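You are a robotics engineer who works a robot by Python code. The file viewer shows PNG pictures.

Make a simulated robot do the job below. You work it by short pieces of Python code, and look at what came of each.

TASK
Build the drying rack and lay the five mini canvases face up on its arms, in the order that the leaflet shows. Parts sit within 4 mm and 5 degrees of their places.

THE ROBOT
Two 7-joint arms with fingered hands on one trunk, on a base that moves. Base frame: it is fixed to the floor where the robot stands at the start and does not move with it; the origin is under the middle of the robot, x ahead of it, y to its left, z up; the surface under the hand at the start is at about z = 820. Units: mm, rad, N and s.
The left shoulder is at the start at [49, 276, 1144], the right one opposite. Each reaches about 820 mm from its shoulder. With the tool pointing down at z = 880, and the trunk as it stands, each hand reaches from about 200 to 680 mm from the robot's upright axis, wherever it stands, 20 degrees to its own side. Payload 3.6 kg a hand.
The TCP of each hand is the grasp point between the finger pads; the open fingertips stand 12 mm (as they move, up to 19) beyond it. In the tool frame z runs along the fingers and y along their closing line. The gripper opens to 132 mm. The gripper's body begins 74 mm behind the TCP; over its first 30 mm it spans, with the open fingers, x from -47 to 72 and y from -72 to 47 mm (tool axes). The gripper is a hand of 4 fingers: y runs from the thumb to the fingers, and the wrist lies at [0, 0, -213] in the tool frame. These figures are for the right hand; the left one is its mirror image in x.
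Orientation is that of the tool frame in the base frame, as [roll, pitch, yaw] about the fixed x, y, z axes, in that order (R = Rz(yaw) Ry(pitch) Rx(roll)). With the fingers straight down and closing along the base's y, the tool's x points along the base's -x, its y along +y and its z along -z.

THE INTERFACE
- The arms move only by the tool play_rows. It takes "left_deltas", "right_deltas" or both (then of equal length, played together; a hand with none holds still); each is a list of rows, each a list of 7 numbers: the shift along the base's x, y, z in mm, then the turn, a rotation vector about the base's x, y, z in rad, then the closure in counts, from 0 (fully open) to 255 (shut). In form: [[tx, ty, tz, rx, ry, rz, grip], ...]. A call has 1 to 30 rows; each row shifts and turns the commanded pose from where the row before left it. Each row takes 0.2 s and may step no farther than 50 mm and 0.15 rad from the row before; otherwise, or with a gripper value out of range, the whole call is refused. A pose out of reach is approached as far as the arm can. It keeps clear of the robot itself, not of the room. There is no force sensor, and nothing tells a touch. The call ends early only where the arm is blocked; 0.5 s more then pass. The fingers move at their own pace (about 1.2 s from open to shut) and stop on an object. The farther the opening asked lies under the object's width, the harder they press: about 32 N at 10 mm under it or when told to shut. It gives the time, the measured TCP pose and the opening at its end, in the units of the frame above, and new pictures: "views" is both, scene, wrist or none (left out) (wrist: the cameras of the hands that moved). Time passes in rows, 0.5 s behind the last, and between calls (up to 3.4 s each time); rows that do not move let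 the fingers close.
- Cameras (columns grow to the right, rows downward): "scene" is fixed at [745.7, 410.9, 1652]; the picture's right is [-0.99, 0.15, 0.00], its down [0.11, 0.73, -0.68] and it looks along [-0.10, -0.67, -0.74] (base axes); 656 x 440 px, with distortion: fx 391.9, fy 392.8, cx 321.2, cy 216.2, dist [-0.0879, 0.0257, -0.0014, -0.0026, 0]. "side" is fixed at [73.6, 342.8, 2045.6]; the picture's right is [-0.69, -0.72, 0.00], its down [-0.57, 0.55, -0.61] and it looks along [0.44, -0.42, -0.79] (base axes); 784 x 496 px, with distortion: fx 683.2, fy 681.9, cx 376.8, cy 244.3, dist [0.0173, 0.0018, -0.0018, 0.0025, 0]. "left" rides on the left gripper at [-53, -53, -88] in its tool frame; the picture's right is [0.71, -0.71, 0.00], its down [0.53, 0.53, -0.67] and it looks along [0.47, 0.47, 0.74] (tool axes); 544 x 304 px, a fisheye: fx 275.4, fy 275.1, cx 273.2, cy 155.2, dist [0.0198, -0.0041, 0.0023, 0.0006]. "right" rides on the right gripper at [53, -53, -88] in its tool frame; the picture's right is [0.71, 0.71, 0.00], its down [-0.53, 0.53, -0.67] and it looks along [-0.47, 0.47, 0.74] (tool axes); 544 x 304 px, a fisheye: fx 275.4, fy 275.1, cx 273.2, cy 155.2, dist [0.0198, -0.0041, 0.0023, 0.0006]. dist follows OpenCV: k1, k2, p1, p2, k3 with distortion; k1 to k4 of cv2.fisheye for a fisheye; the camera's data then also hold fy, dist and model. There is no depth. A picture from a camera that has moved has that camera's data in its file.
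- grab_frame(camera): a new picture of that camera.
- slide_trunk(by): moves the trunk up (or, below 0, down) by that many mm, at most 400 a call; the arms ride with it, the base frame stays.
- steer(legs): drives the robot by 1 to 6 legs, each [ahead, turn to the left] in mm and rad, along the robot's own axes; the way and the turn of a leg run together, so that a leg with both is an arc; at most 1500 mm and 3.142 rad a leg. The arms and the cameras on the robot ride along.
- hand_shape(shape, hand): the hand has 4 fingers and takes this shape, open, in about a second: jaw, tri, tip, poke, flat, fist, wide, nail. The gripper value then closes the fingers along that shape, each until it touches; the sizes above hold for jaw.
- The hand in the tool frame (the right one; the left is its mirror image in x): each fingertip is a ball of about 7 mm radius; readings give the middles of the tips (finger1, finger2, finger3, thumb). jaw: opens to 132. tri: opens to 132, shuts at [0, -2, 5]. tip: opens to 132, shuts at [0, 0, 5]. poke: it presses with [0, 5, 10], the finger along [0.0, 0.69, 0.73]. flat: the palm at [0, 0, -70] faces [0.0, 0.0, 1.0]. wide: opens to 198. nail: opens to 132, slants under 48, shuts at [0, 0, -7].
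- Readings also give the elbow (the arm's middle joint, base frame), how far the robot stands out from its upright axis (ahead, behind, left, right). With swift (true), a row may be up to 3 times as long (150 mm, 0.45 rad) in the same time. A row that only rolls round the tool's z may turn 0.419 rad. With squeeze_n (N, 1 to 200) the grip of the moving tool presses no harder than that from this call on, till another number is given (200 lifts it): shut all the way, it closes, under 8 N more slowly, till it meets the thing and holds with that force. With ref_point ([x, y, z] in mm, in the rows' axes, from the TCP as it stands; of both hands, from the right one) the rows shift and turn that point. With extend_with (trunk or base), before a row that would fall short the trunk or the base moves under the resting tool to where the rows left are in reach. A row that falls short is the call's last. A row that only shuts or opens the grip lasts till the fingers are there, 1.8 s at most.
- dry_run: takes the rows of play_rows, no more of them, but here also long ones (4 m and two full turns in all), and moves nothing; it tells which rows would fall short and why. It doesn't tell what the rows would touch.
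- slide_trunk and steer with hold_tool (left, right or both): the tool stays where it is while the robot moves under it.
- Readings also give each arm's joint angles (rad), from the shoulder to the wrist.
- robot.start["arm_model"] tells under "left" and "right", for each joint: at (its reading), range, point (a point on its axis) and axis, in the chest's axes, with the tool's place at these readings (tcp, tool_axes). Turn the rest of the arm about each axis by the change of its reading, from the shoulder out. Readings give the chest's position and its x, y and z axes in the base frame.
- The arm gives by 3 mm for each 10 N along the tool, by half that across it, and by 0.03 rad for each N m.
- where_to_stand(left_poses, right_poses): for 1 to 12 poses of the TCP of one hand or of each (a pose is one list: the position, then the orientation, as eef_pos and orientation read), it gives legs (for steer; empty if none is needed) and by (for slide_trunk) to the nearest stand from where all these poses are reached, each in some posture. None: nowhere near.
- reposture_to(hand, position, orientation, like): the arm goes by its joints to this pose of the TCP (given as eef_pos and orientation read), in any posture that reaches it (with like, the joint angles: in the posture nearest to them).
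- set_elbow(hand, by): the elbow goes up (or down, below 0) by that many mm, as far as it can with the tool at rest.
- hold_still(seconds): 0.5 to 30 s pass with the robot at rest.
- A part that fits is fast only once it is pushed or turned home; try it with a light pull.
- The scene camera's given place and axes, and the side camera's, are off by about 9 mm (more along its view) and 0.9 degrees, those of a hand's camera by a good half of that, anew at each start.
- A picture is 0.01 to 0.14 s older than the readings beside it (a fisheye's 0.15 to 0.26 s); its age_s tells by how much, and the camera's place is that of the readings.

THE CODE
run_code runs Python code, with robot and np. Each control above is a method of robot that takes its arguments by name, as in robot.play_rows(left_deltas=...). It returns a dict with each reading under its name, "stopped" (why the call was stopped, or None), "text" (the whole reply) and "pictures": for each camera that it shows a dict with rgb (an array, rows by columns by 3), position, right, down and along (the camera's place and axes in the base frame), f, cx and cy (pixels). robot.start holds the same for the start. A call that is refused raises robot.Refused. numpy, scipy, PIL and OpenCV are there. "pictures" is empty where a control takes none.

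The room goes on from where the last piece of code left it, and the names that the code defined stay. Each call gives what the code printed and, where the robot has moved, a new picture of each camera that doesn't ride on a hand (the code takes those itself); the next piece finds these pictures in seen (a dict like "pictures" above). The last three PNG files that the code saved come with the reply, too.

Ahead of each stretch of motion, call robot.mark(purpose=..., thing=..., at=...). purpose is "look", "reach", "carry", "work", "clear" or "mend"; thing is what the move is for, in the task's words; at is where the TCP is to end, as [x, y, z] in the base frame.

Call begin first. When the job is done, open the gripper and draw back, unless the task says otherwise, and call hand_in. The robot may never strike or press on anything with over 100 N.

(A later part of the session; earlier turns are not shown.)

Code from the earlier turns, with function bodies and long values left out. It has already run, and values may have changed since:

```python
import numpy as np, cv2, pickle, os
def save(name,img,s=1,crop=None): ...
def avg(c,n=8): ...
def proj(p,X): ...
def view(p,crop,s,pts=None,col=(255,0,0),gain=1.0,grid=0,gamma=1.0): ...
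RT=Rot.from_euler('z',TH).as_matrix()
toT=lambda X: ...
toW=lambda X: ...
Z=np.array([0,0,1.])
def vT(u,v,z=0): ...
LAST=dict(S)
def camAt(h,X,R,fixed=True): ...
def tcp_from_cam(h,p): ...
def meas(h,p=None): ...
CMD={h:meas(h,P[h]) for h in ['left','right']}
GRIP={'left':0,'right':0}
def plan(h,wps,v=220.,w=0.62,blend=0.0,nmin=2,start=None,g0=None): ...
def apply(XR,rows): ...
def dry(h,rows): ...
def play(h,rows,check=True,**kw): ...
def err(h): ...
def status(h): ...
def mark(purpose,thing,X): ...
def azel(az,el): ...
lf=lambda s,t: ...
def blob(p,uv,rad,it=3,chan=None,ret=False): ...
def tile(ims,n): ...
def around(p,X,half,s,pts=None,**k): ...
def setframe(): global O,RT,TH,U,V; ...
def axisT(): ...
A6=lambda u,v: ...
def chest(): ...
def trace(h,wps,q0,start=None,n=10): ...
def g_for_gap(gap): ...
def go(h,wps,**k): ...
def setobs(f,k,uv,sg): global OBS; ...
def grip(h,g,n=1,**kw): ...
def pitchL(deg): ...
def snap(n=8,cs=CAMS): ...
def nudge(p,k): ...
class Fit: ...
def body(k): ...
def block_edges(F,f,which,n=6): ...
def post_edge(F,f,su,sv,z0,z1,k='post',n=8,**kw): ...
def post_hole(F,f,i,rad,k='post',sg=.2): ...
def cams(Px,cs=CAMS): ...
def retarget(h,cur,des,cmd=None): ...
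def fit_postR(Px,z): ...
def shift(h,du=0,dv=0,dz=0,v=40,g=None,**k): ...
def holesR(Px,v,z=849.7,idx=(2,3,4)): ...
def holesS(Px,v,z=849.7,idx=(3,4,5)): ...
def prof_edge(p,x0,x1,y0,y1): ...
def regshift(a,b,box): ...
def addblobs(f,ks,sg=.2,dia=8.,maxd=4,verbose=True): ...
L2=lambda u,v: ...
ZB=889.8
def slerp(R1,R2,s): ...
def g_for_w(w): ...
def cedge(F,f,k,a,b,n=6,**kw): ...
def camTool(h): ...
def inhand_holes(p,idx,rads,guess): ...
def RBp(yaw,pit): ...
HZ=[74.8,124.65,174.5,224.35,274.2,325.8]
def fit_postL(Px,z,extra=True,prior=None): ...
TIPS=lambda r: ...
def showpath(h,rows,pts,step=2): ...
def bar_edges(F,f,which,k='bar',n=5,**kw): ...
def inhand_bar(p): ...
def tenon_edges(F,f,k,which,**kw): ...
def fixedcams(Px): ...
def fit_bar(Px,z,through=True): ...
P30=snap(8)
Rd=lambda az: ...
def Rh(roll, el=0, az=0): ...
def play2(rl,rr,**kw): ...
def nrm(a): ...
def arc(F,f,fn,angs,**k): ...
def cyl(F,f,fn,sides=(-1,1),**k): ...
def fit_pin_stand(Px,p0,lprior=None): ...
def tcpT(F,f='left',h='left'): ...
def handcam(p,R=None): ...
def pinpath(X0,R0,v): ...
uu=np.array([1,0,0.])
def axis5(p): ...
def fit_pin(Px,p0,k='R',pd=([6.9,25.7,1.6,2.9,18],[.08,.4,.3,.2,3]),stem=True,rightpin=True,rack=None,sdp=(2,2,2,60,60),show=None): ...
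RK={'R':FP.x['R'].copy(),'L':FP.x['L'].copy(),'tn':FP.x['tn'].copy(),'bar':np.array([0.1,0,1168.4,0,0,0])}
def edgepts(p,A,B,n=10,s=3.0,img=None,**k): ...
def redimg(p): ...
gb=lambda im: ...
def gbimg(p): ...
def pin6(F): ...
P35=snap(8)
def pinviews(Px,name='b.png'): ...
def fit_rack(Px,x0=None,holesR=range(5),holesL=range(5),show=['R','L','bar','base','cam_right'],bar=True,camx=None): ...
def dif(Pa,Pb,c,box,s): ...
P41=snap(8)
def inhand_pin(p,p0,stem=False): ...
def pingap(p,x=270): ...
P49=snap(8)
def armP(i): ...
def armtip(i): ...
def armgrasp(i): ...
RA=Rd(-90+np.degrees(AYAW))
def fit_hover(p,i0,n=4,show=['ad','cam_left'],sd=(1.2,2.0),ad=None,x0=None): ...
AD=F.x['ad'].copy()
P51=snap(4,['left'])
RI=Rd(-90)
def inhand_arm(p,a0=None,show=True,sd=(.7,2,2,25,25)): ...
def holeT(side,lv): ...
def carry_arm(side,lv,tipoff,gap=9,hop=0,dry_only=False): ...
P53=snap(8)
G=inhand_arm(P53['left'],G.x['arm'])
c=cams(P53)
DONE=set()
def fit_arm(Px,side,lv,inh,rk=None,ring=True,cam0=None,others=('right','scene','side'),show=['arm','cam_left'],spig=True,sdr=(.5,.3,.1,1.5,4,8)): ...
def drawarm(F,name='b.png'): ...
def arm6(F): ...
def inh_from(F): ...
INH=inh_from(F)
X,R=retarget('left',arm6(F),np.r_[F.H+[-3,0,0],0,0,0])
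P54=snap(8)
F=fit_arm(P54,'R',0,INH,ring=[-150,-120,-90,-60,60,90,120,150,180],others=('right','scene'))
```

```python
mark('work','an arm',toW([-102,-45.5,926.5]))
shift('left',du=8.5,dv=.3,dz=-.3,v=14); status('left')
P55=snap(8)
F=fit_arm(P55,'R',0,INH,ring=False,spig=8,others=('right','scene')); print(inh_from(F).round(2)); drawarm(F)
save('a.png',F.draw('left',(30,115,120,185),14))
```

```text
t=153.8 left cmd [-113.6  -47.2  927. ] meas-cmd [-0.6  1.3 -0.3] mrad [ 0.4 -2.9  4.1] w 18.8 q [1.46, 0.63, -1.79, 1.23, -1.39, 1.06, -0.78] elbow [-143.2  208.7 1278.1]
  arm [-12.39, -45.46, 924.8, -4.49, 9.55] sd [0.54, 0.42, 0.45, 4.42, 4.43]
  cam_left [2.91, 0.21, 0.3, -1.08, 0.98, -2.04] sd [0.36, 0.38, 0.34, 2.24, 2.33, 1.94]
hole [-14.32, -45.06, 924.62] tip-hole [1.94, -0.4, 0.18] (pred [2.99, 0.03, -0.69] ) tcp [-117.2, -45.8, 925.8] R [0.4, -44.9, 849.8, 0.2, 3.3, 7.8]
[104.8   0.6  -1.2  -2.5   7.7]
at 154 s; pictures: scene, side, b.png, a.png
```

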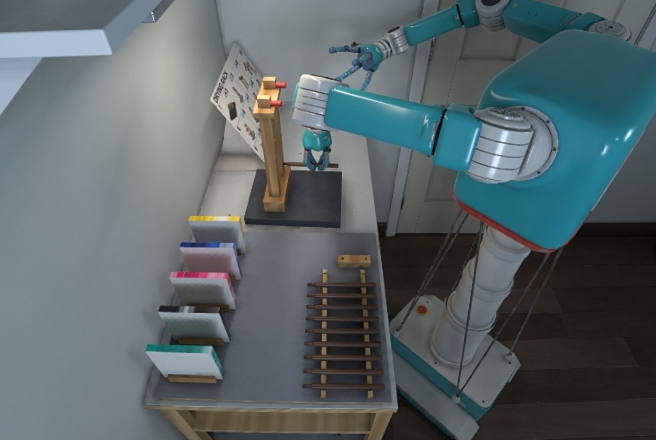

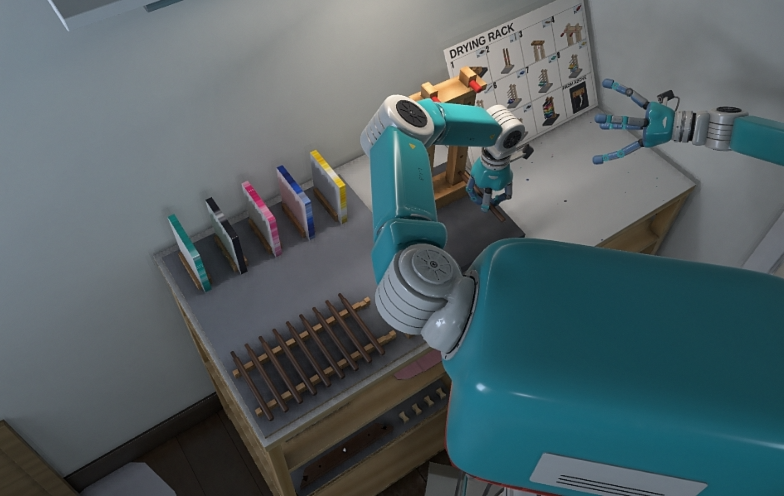

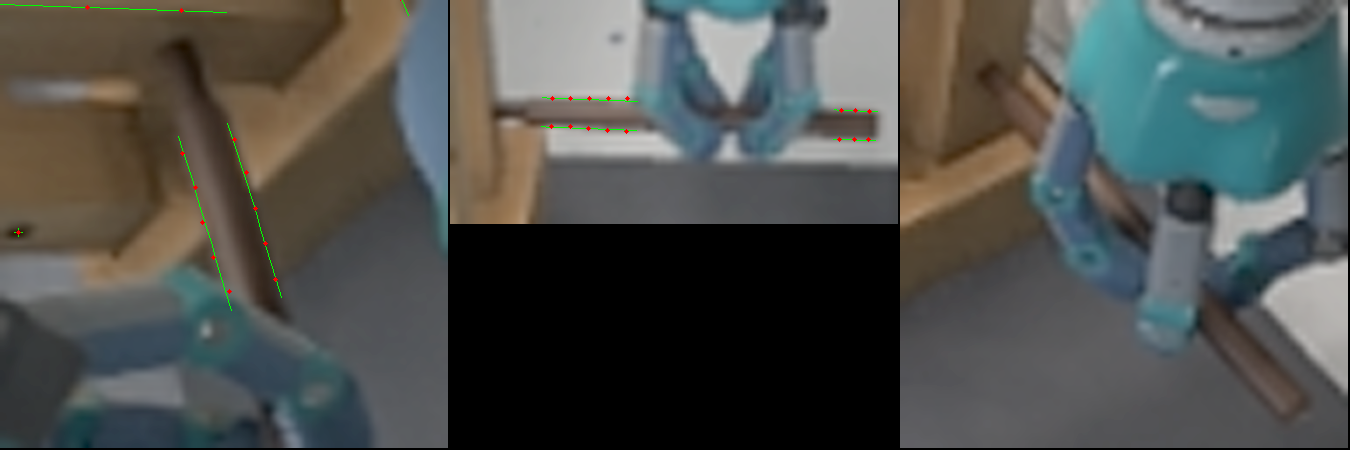

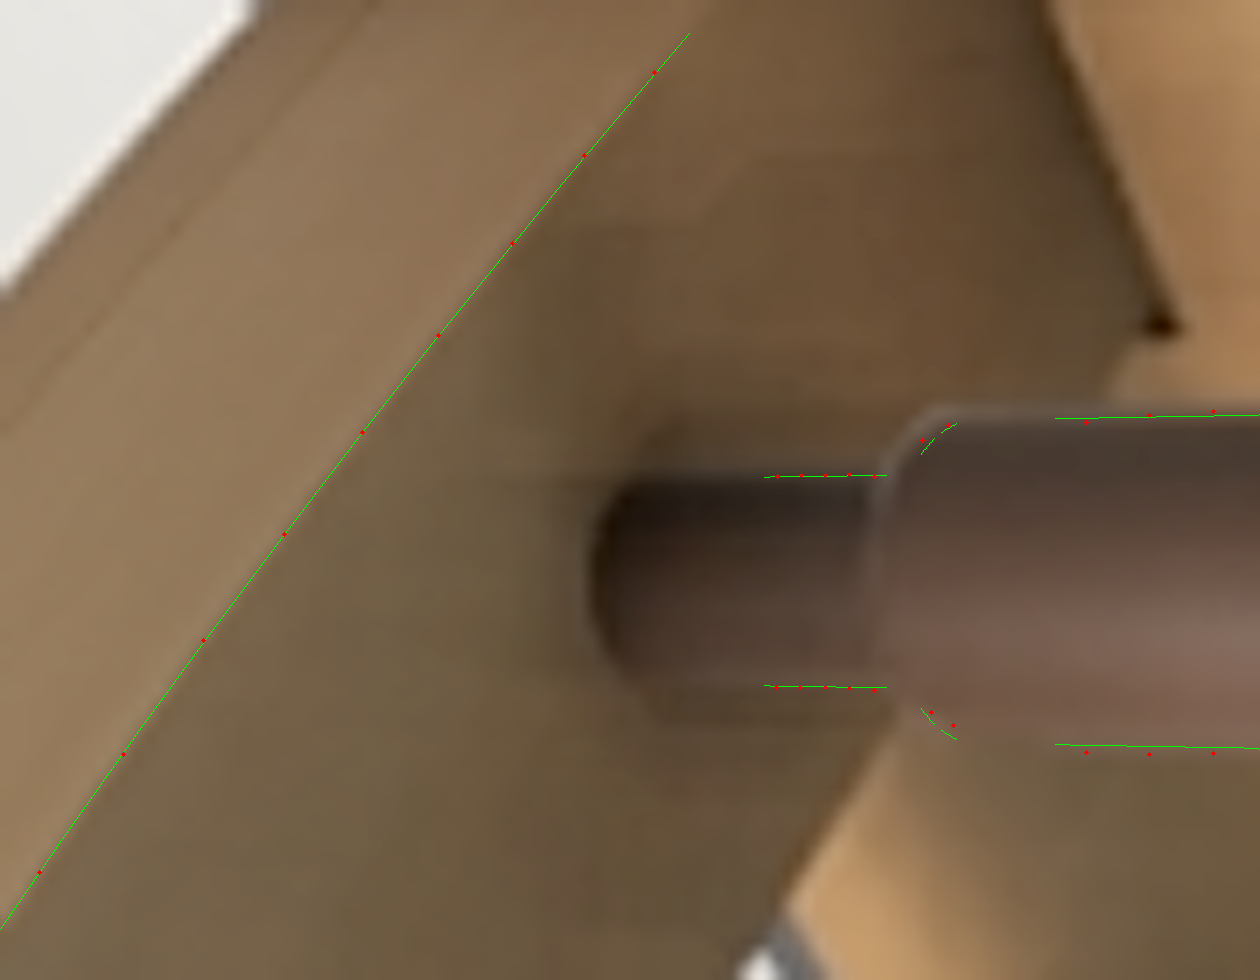

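```python
shift('left',du=12,v=16); status('left'); print(LAST['left_fingertips'])
P56=snap(8); SDL=(1,.5,.2,4,15,15)
rk=dict(RK); rk['R']=RK['R']+[0,0,0,0,12,0]
F=fit_arm(P56,'R',0,INH,rk=rk,ring=False,spig=False,others=('right','scene'),sdr=SDL,cam0=[2,0,.5,-1,1,-2]); print(inh_from(F).round(2)); drawarm(F)
save('a.png',F.draw('left',(30,115,120,185),14)); print('base',regshift(P35['scene'],P56['scene'],(325,195,350,232)).tolist())
```

```text
t=155.1 left cmd [-101.6  -47.2  927. ] meas-cmd [-4.5  0.7 -1.4] mrad [0.5 0.9 2.1] w 18.9 q [1.45, 0.62, -1.78, 1.19, -1.38, 1.07, -0.83] elbow [-144.5  210.3 1271.6]
[[-12.2, 0.2, 3.1], [-0.5, 13.3, 4.6], [13.5, 0.2, 2.7], [-0.4, -11.6, 2.2]]
  arm [-1.43, -44.77, 924.6, -0.7, 14.61] sd [0.54, 0.44, 0.47, 4.51, 4.52]
  cam_left [1.01, 0.18, 1.13, -0.3, -1.59, -0.81] sd [0.36, 0.39, 0.34, 2.31, 2.28, 2.05]
hole [-13.54, -44.96, 924.91] tip-hole [12.11, 0.19, -0.31] (pred [11.93, -0.51, -1.48] ) tcp [-107.1, -45.6, 925.0] R [0.2, -45.0, 849.9, -1.3, 16.9, 2.7]
[105.7   1.5  -0.5   5.8  13.5]
base [-0.42, -0.38, 0.96]
at 155 s; pictures: scene, side, b.png, a.png
```

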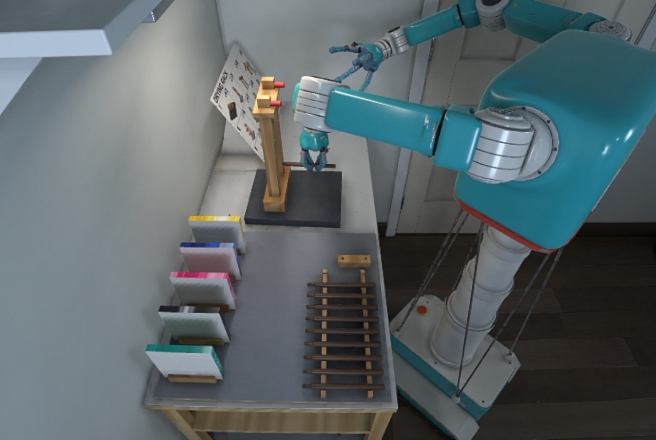

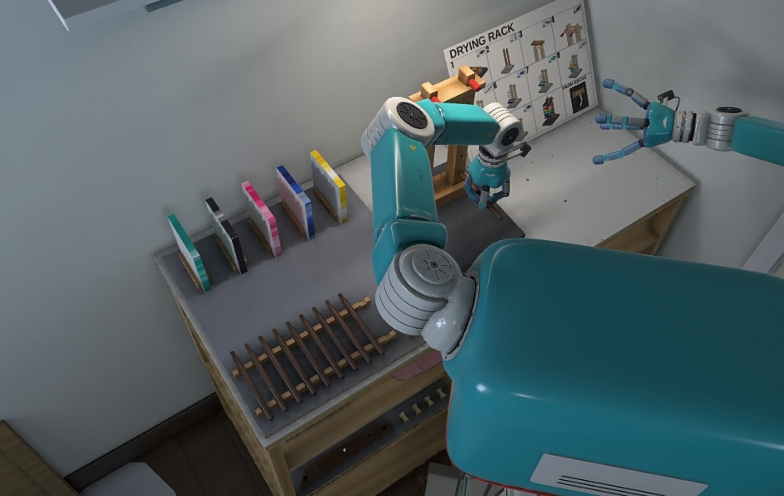

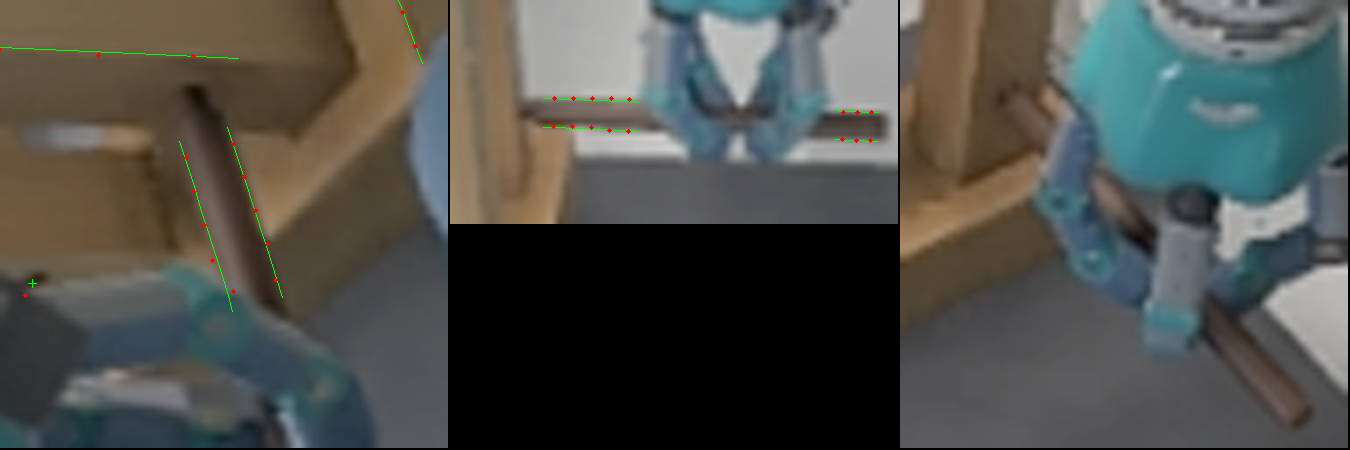

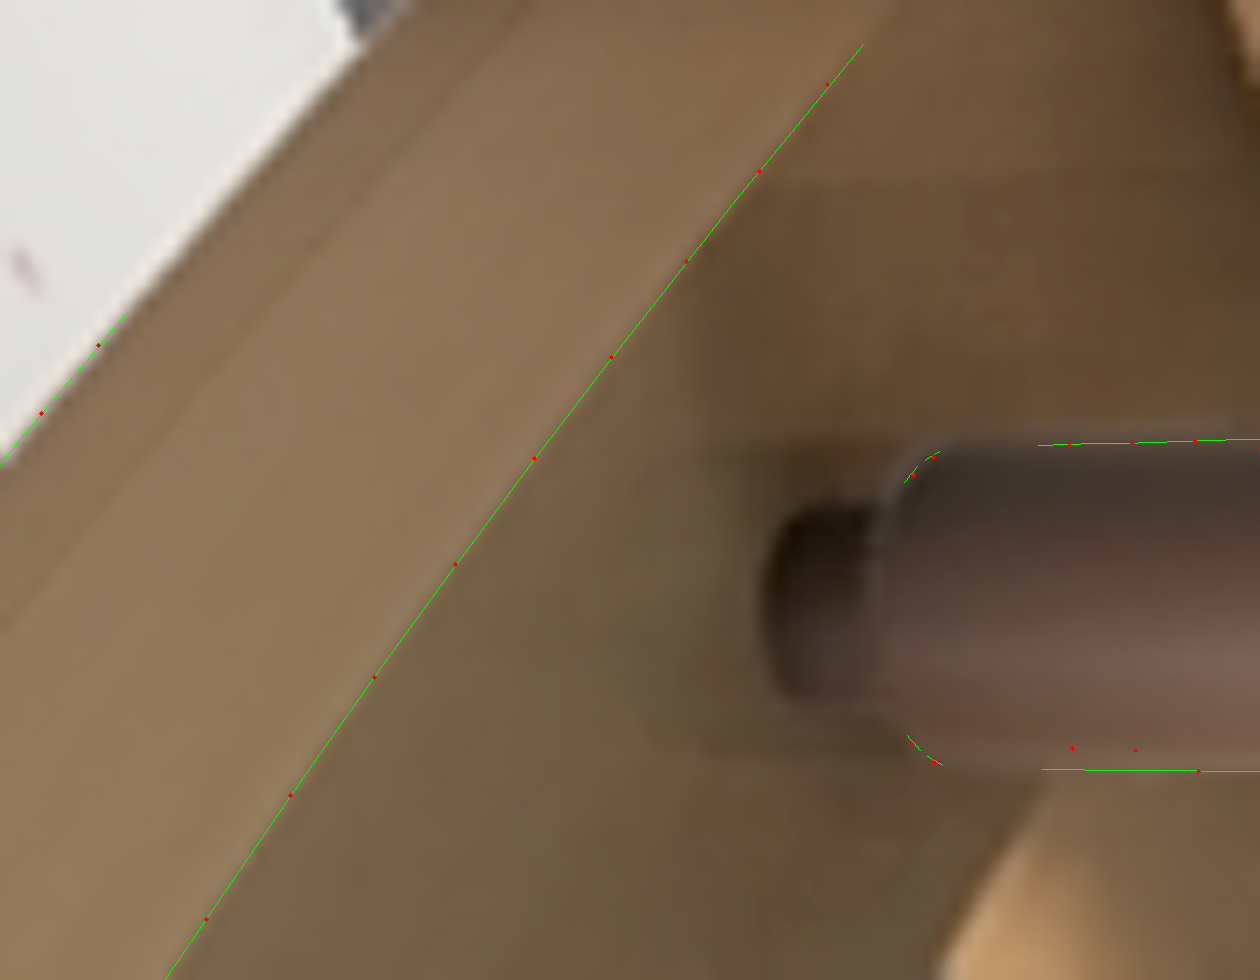

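```python
def basepos(Px,show=False):
    cs=fixedcams(Px); F=Fit(cs,{'b':([0,0,0],[3,3,10]),'d':([-189,84,108,108],[2,2,2,2])},campri={'scene':(.001,.001),'side':(.001,.001)})
    if 'BASED' in globals(): F.pri['d']=(BASED,[.001]*4); F.x['d']=BASED.copy()
    else: F.pri['b']=([0,0,0],[.001]*3)
    def Pb(x,u,v): a=x['b'][2]*1e-3; return (x['b'][0]+u-a*v,x['b'][1]+v+a*u,850)
    F.edge('scene',lambda x:(Pb(x,x['d'][0],-95),Pb(x,x['d'][0],100)),n=20); F.edge('scene',lambda x:(Pb(x,x['d'][1],-60),Pb(x,x['d'][1],100)),n=16)
    F.edge('scene',lambda x:(Pb(x,-180,x['d'][2]),Pb(x,75,x['d'][2])),n=20,minstr=1.5); F.edge('scene',lambda x:(Pb(x,-180,-x['d'][3]),Pb(x,-40,-x['d'][3])),n=12)
    F.solve(searches=(2.5,1.5),show=[]); return F
Fb0=basepos(P30 if 0 else P35); BASED=Fb0.x['d'].copy(); print(BASED)
for nm,P in (('35',P35),('41',P41),('49',P49),('53',P53),('56',P56)): print(nm,basepos(P).x['b'].round(2).tolist())
X,R=retarget('left',np.r_[F.H,0,0,0],np.r_[F.H+[8,0,.3],0,10,0])
go('left',[(X,R,255)],v=14); status('left')
P57=snap(8); rk['R']=F.x['R']
F=fit_arm(P57,'R',0,INH,rk=rk,ring=False,spig=False,others=('right','scene'),sdr=SDL,cam0=[1,0,1,-1,0,-1]); print(inh_from(F).round(2),basepos(P57).x['b'].round(2).tolist())
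save('a.png',tile([view(P57['left'],(50,115,140,185),10,gamma=.7),around(F.cam('right'),toW(F.H),(25,25),14,gamma=.7)],2))
```

```text
[-189.1   84.8  111.1  108.3]
35 [0.02, 0.11, 0.65]
41 [0.03, 0.11, 0.64]
49 [0.06, 0.17, 0.89]
53 [0.16, 0.23, 1.21]
56 [0.2, 0.3, 0.16]
t=156.4 left cmd [-93.5 -47.2 928.2] meas-cmd [-6.4  1.  -1.5] mrad [ 5.3  2.8 -0.6] w 18.9 q [1.44, 0.62, -1.77, 1.15, -1.35, 1.09, -0.88] elbow [-143.1  206.7 1271.8]
  arm [4.96, -44.46, 924.49, 1.23, 10.36] sd [0.53, 0.44, 0.47, 4.56, 4.53]
  cam_left [0.62, -0.55, 1.31, -1.14, 1.17, -0.54] sd [0.36, 0.39, 0.33, 2.35, 2.32, 2.06]
hole [-13.2, -44.85, 924.98] tip-hole [18.16, 0.4, -0.49] (pred [17.72, -0.47, -2.98] ) tcp [-100.9, -45.4, 925.2] R [0.4, -44.9, 849.9, -1.8, 19.0, 4.7]
[105.8   1.7   0.8   8.6  24.7] [0.18, 0.35, 0.37]
at 156 s; pictures: scene, side, a.png
```

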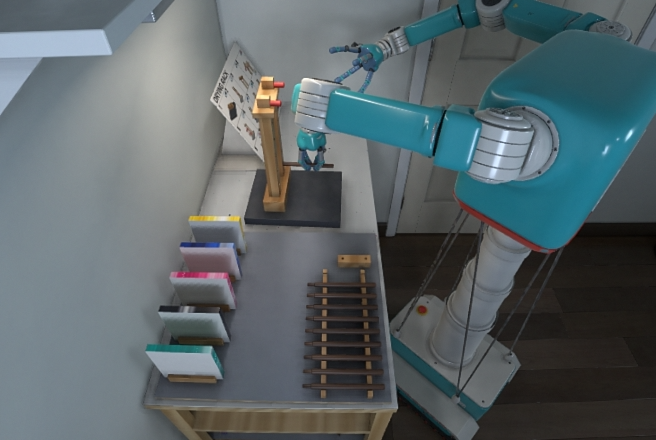

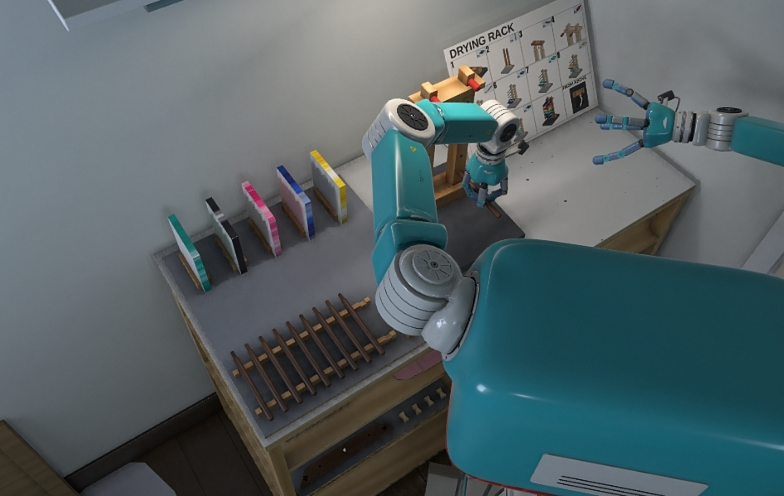

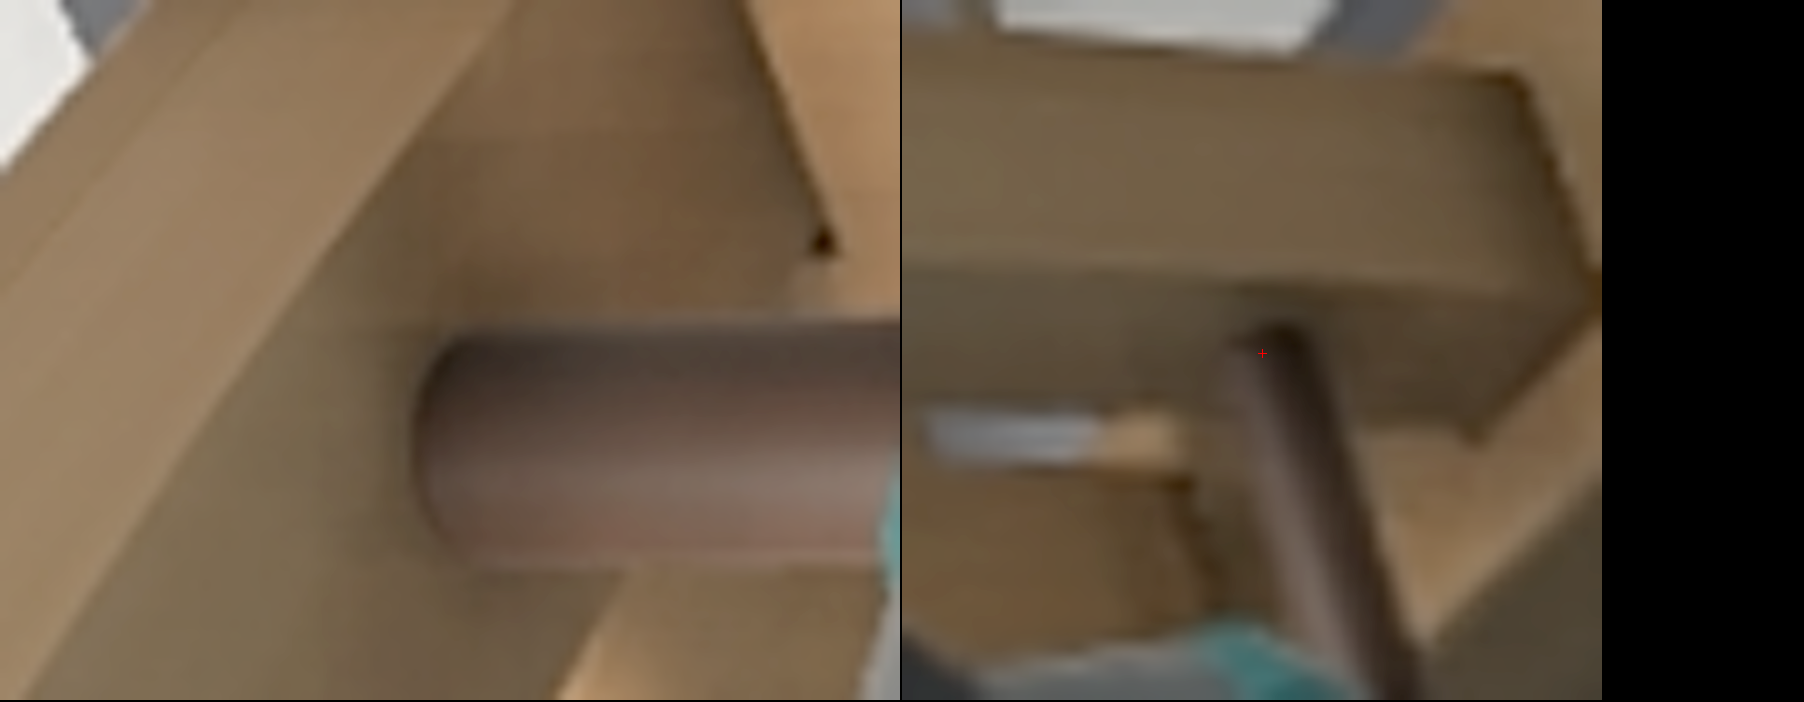

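```python
X,R=retarget('left',np.r_[F.H,0,10,0],np.r_[F.H+[-11,0,-.3],0,0,0])
go('left',[(X,R,255)],v=25); status('left')
P58=snap(8); rk['R']=RK['R']+[0,0,0,0,-10,0]
F=fit_arm(P58,'R',0,INH,rk=rk,ring=False,spig=False,others=('right','scene'),sdr=SDL,cam0=[1,0,1,-1,0,-1]); print(inh_from(F).round(2))
save('a.png',tile([view(P58['left'],(50,115,140,185),10,gamma=.7),around(F.cam('right'),toW(F.H),(25,25),14,gamma=.7)],2))
```

```text
t=157.5 left cmd [-104.6  -47.2  927.1] meas-cmd [ 2.3  1.9 -0.8] mrad [ 2.3 -5.2  2.3] w 18.9 q [1.47, 0.63, -1.8, 1.2, -1.36, 1.06, -0.83] elbow [-144.5  208.  1277.8]
  arm [3.0, -44.63, 924.54, -6.46, 7.81] sd [0.54, 0.44, 0.47, 4.52, 4.47]
  cam_left [0.46, -0.16, 0.07, -0.59, 0.33, -1.63] sd [0.36, 0.38, 0.33, 2.24, 2.3, 2.05]
hole [-15.05, -44.9, 924.52] tip-hole [18.05, 0.27, 0.02] (pred [17.51, 0.1, 0.1] ) tcp [-103.1, -45.1, 925.9] R [0.5, -45.0, 849.8, -1.9, -7.4, 5.1]
[106.    1.   -1.8  -1.1   3.3]
at 157 s; pictures: scene, side, a.png
```

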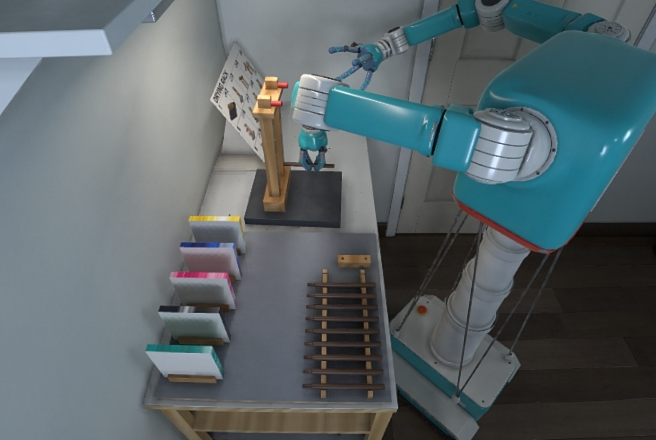

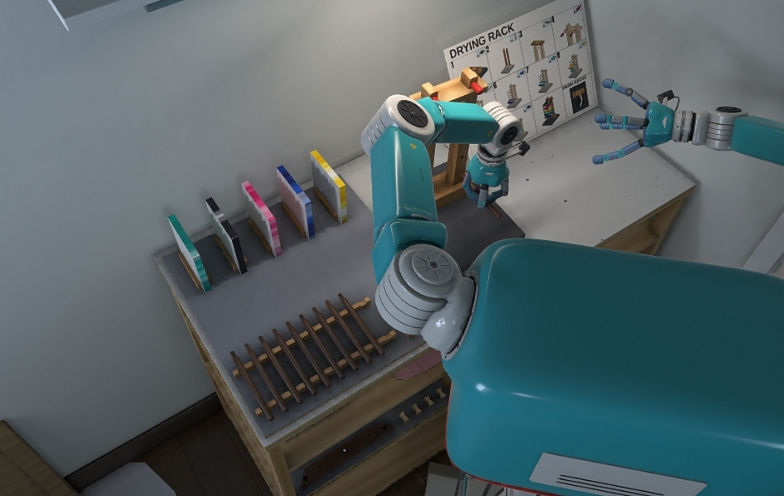

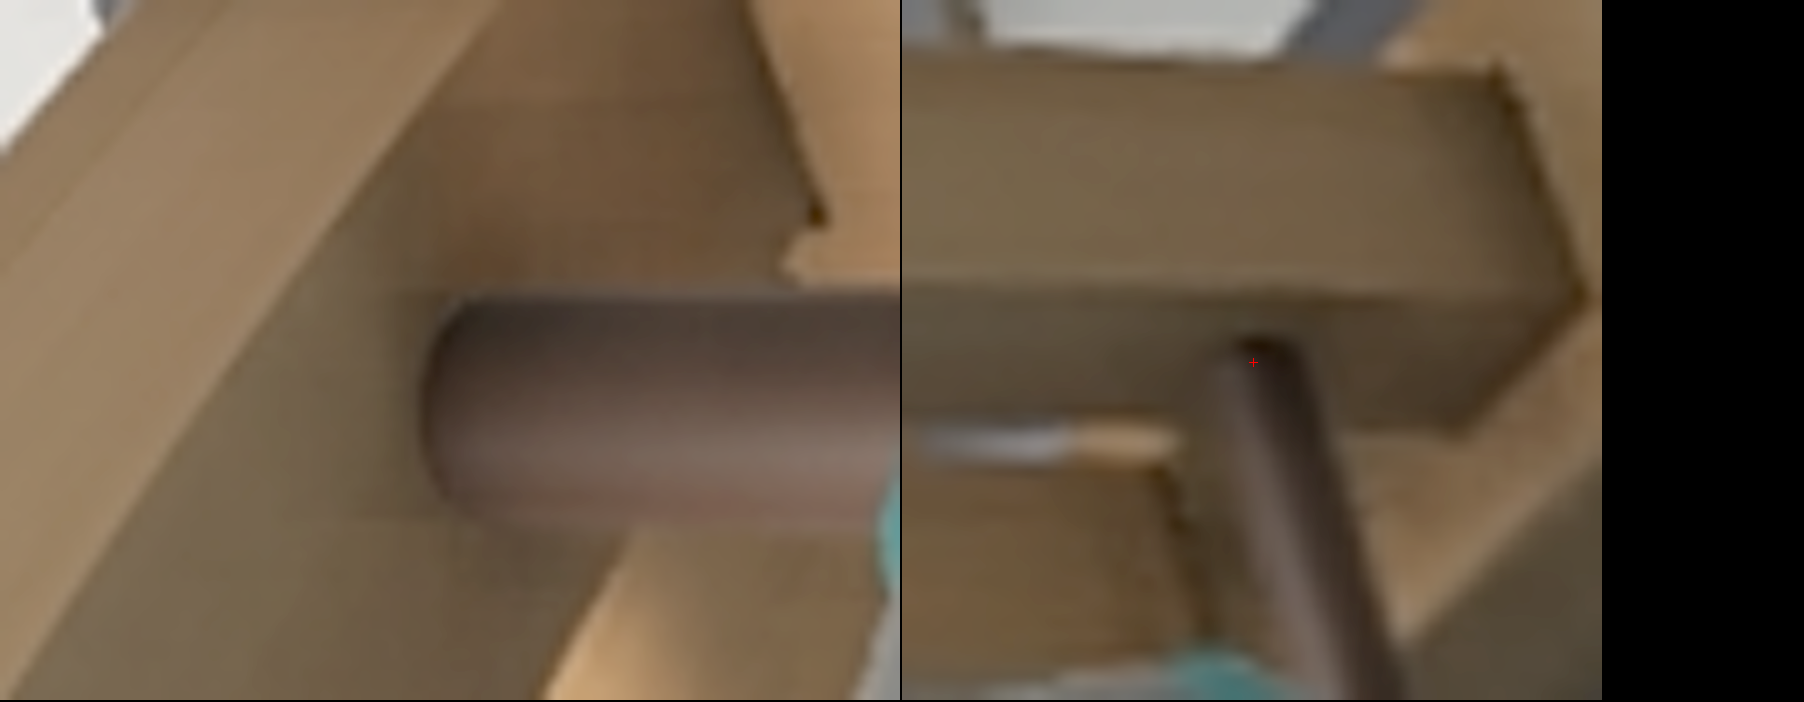

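```python
SH=np.array([-427,353,1294.])
def wristmin(rows,start=None):
    m=1e9
    for i in range(len(rows)+1):
        x,r=apply(start or CMD['left'],rows[:i]); m=min(m,np.linalg.norm(toT(x-213*r[:,2])-SH))
    return round(m)
def next_arm(i,hop=0,dry_only=False):
    X0,R0=CMD['left']; x0=toT(X0); g1=round(g_for_w(38)); gA_=round(g_for_w(28)); gp=armgrasp(i)
    r1=[[0,0,0,0,0,0,float(g1)]]
    up=x0+[-3,0,30]
    wp=[(toW(up),R0,g1,120),(toW(up+[-22,70+(hop and 50),2]),R0,g1)]
    if up[2]>975: wp.append((toW([-165,up[1]+(gp[1]-up[1])*.68,900+.4*(up[2]-900)]),slerp(R0,RA,.6),g1))
    wp+=[(toW(gp+[10,-22,52]),RA,g1),(toW(gp+[.6,-.5,29]),RA,g1,90)]
    rows=plan('left',wp,v=260,blend=.1,g0=g1)
    for k,r in enumerate(rows): r[6]=float(g1 if k<5 else gA_)
    if dry_only: print(len(rows),dry('left',rows),wristmin(rows)); showpath('left',rows,np.array([[0,0,0]]),1); return
    assert wristmin(rows)>255
    t=dry('left',rows); assert 'every row' in t,t
    mark('clear','an arm',toW(up)); play('left',r1,check=False)
    mark('reach','the next arm',toW(gp)); play('left',rows,check=False); status('left')
DONE.add(('R',0))
next_arm(1,dry_only=True); next_arm(1)
P59=snap(8); F=fit_hover(P59['left'],1)
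def fit_seated(Px,keys,fs=('right','scene','side'),rk=None):
    rk=rk or RK; cs=cams(Px,['right']); cs.update(fixedcams(Px)); pri={'R':(rk['R'],[.7,.4,.2,4,15,15]),'L':(rk['L'],[.7,.4,.2,4,15,15]),'pw':([14.93],[.03]),'blk':([30.05,79.9,16.05],[.1,.15,.1]),'rr':([5.8,5.8,5.8],[.5,.5,.5])}
    for s,l in keys: pri[f'{s}{l}']=([0,0,0],[3,30,30])
    F=Fit(cs,pri,campri={'right':(1.2,3),'scene':(.25,.25),'side':(.25,.25)})
    for kk in 'LR':
        for i in range(5):
            if (kk,i) not in DONE and (kk=='R' or not any(k[0]=='R' and k[1]>=i for k in DONE)): post_hole(F,'right',i,4.2 if kk=='R' else 3.5,k=kk)
    post_edge(F,'right',1,-1,70,290,k='R',n=12); block_edges(F,'right','right'); post_edge(F,'right',-1,-1,70,290,k='R',n=12,minstr=2,smax=2); post_edge(F,'right',1,-1,220,295,k='L',n=5)
    for s,l in keys:
        k=f'{s}{l}'; Pq=lambda x,t,s=s,l=l,k=k:body(s)(x,np.array([-15-x[k][0],0,HZ[l]])-t*nrm([1,x[k][1]*1e-3,x[k][2]*1e-3]))
        ax=lambda x,Pq=Pq:nrm(Pq(x,0)-Pq(x,10))
        for j,f in enumerate(('right','scene','side')):
            if f in fs: cyl(F,f,lambda x,j=j,Pq=Pq:(Pq(x,15),Pq(x,145),x['rr'][j]),n=12,minstr=2,sg=.5,smax=2.5 if f=='right' else 2)
        if 'scene' in fs: arc(F,'scene',lambda x,Pq=Pq,ax=ax:(Pq(x,148.7),ax(x),5.),[0,40,-40],sg=.4,minstr=2)
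    F.solve(searches=(3,2,1.5),show=['R','L']+[f'{s}{l}' for s,l in keys]); return F
Fs=fit_seated(P59,[('R',0)])
ims=[]
for f,h,s in (('right',(50,65),6),('scene',(40,25),8),('side',(45,45),7)):
    u_,v_=proj(Fs.cam(f),toW([-90,-45,924]))[0].astype(int); ims.append(Fs.draw(f,(u_-h[0],v_-h[1],u_+h[0],v_+h[1]),s,gamma=.7))
save('a.png',tile(ims,3)[:,:1850])
```

```text
13 every row is in reach 291
0 [[-105.0, -47.0, 927.0]]
1 [[-105.0, -47.0, 932.0]]
2 [[-108.0, -43.0, 945.0]]
3 [[-116.0, -19.0, 956.0]]
4 [[-130.0, 24.0, 956.0]]
5 [[-143.0, 71.0, 949.0]]
6 [[-156.0, 117.0, 940.0]]
7 [[-170.0, 163.0, 930.0]]
8 [[-183.0, 209.0, 921.0]]
9 [[-196.0, 254.0, 911.0]]
10 [[-206.0, 289.0, 901.0]]
11 [[-213.0, 307.0, 890.0]]
12 [[-216.0, 314.0, 882.0]]
13 [[-217.0, 316.0, 880.0]]
t=161.9 left cmd [-216.8  315.9  879.8] meas-cmd [-2.2  2.  -1.2] mrad [ 0.1 -0.3  4. ] w 27.7 q [1.19, 1.52, -2.16, 2.36, -2.36, 0.78, -0.2] elbow [-143.8  488.4 1313.5]
  ad [5.75, 3.87, 167.0, 18.3] sd [0.04, 0.07, 1.0, 0.4]
  cam_left [-1.31, -0.96, -1.43, 0.33, -0.62, -1.34] sd [0.53, 0.3, 0.37, 1.76, 1.87, 0.87]
tcp - grasp [0.04, 0.68, 27.69] rot [-0.4, -3.1, 4.9]
  R [0.23, -44.93, 849.79, 0.94, -0.16, 1.99] sd [0.55, 0.33, 0.17, 3.04, 3.41, 8.63]
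  L [0.32, 44.96, 849.83, 0.68, -0.46, 2.68] sd [0.58, 0.38, 0.18, 3.38, 4.06, 14.7]
  R0 [-0.72, -7.88, 1.16] sd [1.02, 9.81, 3.88]
at 162 s; pictures: scene, side, a.png
```

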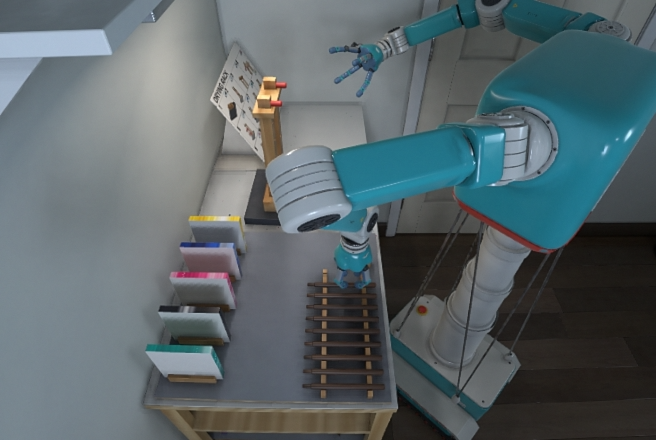

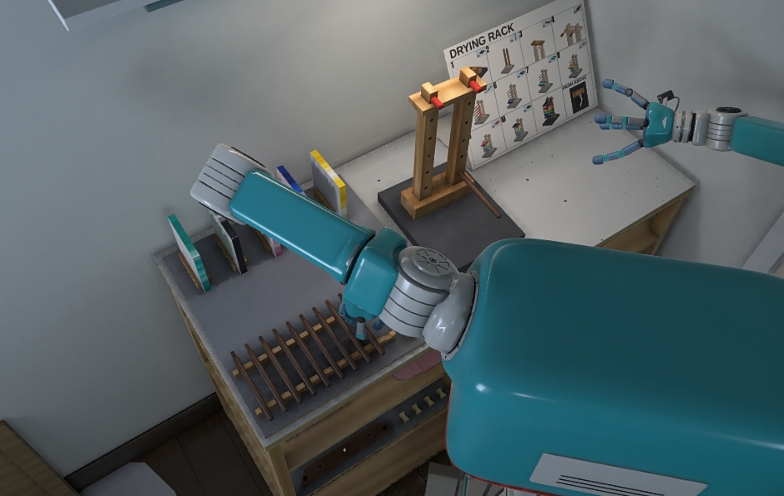

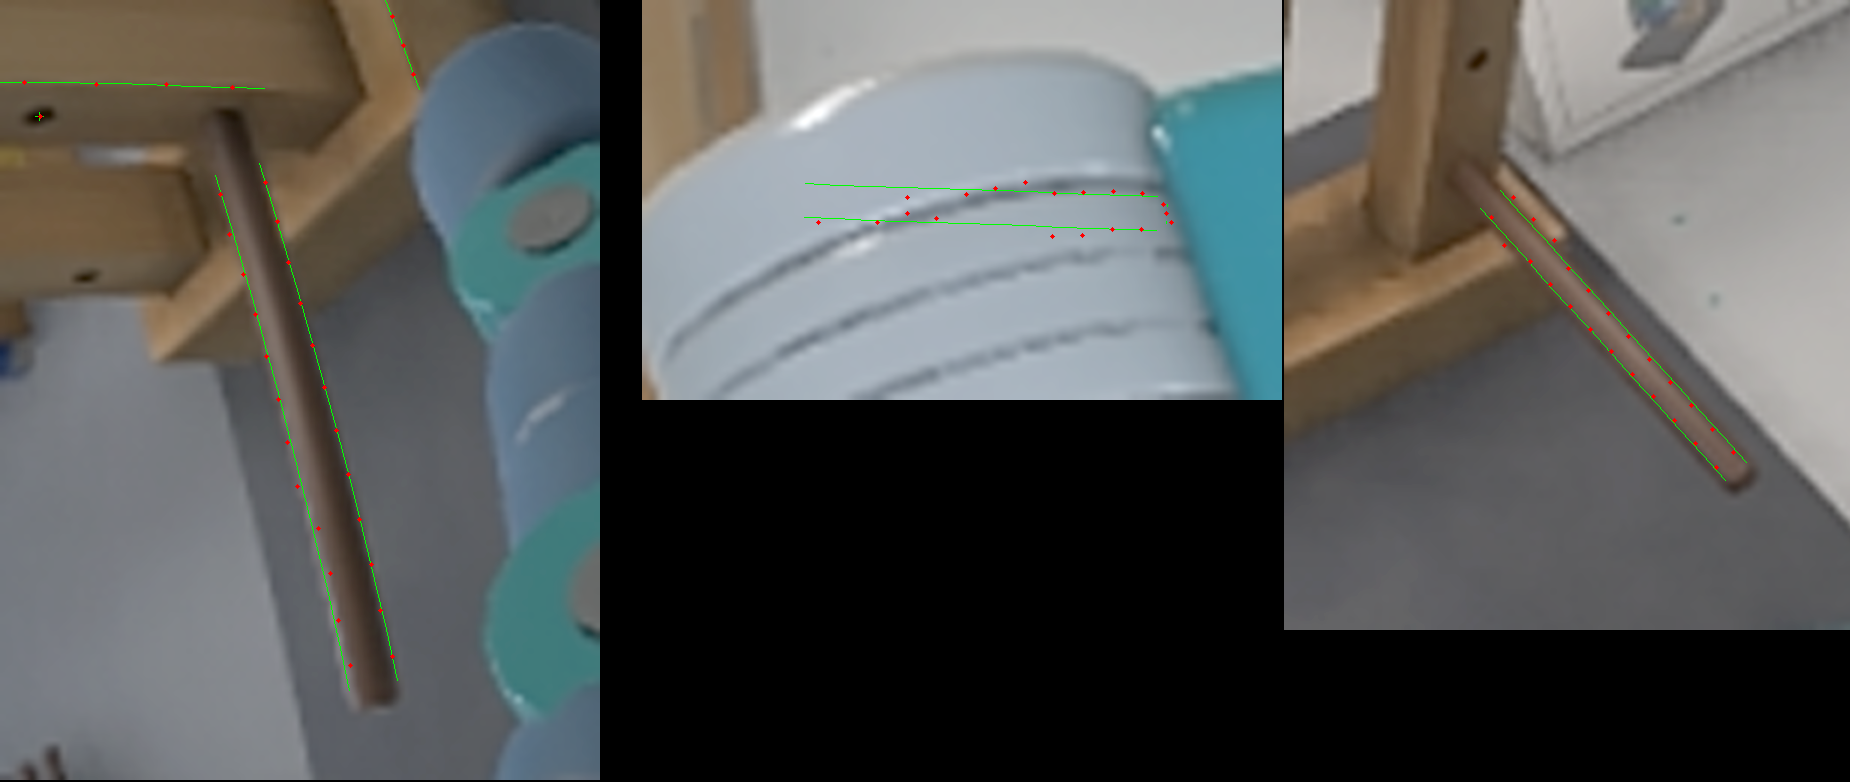

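```python
def pick_arm(i,F):
    X0,R0=CMD['left']; off=F.off
    go('left',[(X0+vT(-off[0]*.5,-off[1]*.9,-off[2]-.4),RA,GRIP['left'])],v=70)
    P=avg('left',4); Fh=fit_hover(P,i,n=3,show=[])
    assert abs(Fh.off[1])<1.6 and abs(Fh.off[2])<1.8,'off centre'
    G0=inhand_arm(P,show=False)
    grip('left',255); status('left'); P2_=avg('left',4); G=inhand_arm(P2_); G.p=P2_
    assert 15<LAST['left_gripper_width']<22 and abs(G.x['arm'][1])<4 and abs(G.x['arm'][2]+2)<4,'odd grip'
    return G
BIAS=np.array([0,2.0,-.3])
def at_hole(side,lv,inh,**k):
    P=snap(8); F=fit_arm(P,side,lv,inh,**k); F.P=P; print('in hand',inh_from(F).round(1).tolist(),'arm yaw/pitch',F.x['arm'][3:].round(1).tolist()); return F
G=pick_arm(1,F)
carry_arm('L',0,G.x['arm'][:3]+BIAS,gap=8)
P60=snap(8); G=inhand_arm(P60['left'],G.x['arm'])
F=fit_arm(P60,'L',0,G.x['arm'],others=('right','scene')); print(inh_from(F).round(1)); drawarm(F)
```

```text
tcp - grasp [-0.2, -0.21, 0.36] rot [-1.6, -3.0, 4.7]
t=164.2 left cmd [-216.8  315.3  851.7] meas-cmd [-1.1  0.2 -2.2] mrad [-1.1  0.4  2.7] w 18.1 q [1.11, 1.44, -2.13, 2.28, -2.42, 0.75, -0.15] elbow [-132.6  480.2 1292.2]
  arm [104.99, -0.23, -2.57, -6.04, -12.99] sd [0.61, 0.71, 0.75, 16.82, 17.02]
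t=167.0 left cmd [-127.6   43.2  927.5] meas-cmd [-1.5  0.7  0.8] mrad [ 3.3 -1.6 -0.6] w 0.0 q [1.45, 0.9, -1.85, 1.65, -1.54, 0.98, -0.61] elbow [-115.4  283.9 1304.3]
  arm [105.42, -2.22, 0.1, -16.64, -5.23] sd [0.62, 0.48, 0.55, 13.95, 14.09]
  arm [-22.86, 43.93, 926.89, -19.2, -0.88] sd [0.93, 0.7, 0.73, 7.49, 7.99]
  cam_left [0.85, 0.18, 1.51, -0.91, 0.34, -0.6] sd [0.54, 0.48, 0.41, 2.22, 2.54, 2.52]
hole [-14.74, 44.87, 924.65] tip-hole [-8.13, -0.93, 2.24] (pred [-9.53, -1.79, 2.75] ) tcp [-129.9, 45.2, 927.3] L [0.2, 44.9, 849.8, 0.1, 1.2, 3.9]
[107.   -1.3  -0.5 -19.3  -1.7]
at 167 s; pictures: scene, side, b.png, a.png
```

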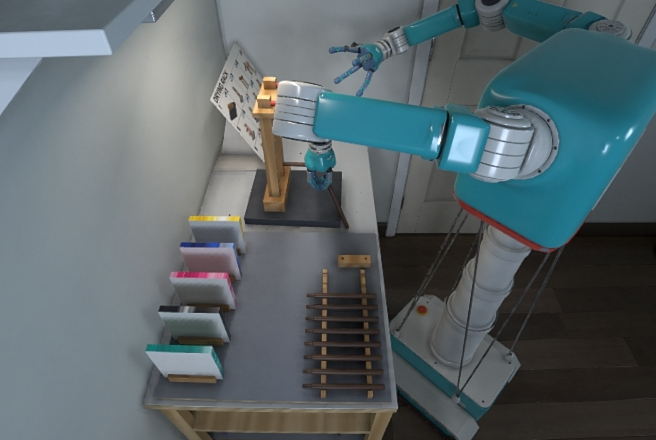

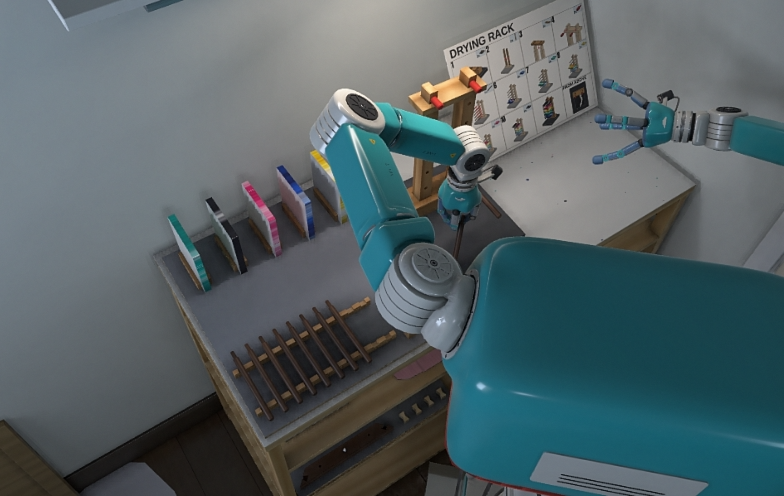

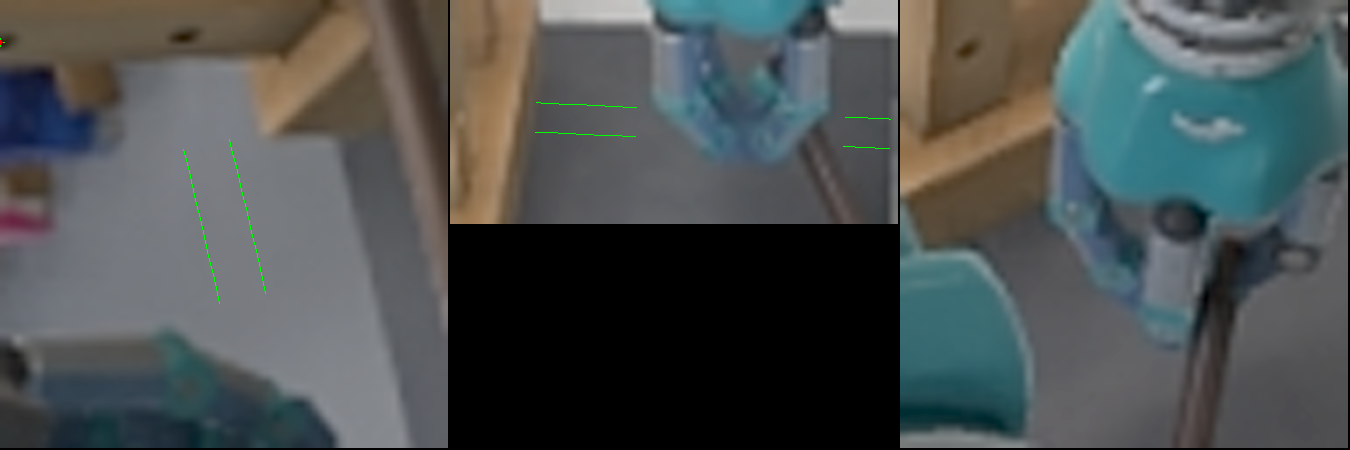

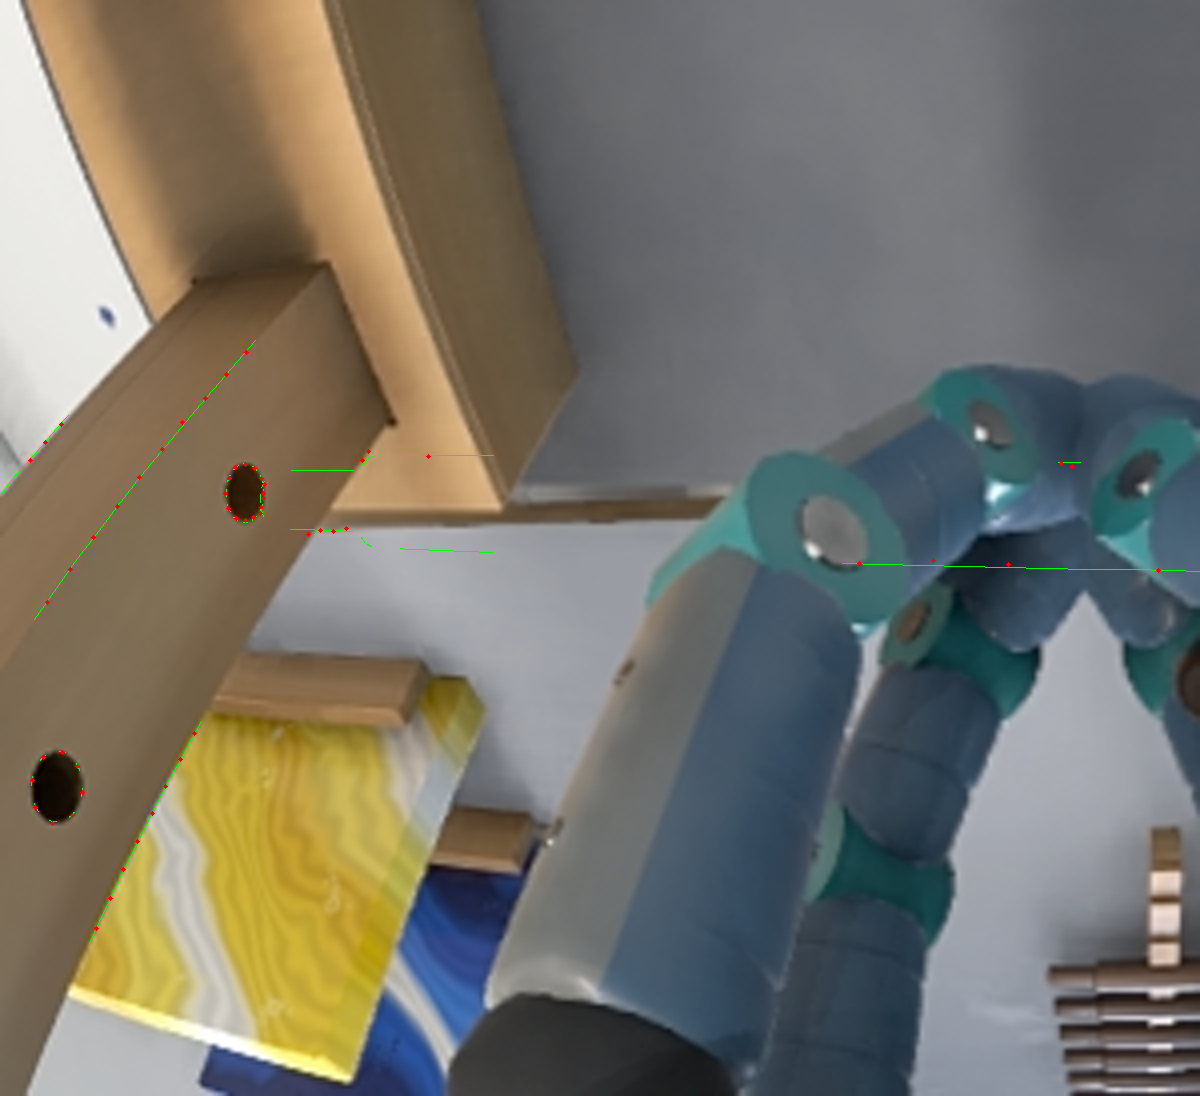

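```python
print(LAST['left_fingertips'])
save('a.png',view(P60['left'],(200,60,544,304),5,gamma=.7))
save('b.png',tile([view(P60['scene'],(290,150,380,250),9,gamma=.7),view(P60['side'],(420,180,510,280),9,gamma=.7)],2))
save('c.png',tile([view(P60['right'],(290,70,430,230),6,gamma=.7),view(G.p if hasattr(G,'p') else P60['left'],(200,100,350,260),6,gamma=.7)],2))
```

```text
[[-5.0, -0.1, 4.8], [0.5, 4.5, 4.1], [4.7, 0.0, 5.1], [0.0, -4.8, 5.1]]
at 167 s; pictures: a.png, b.png, c.png
```

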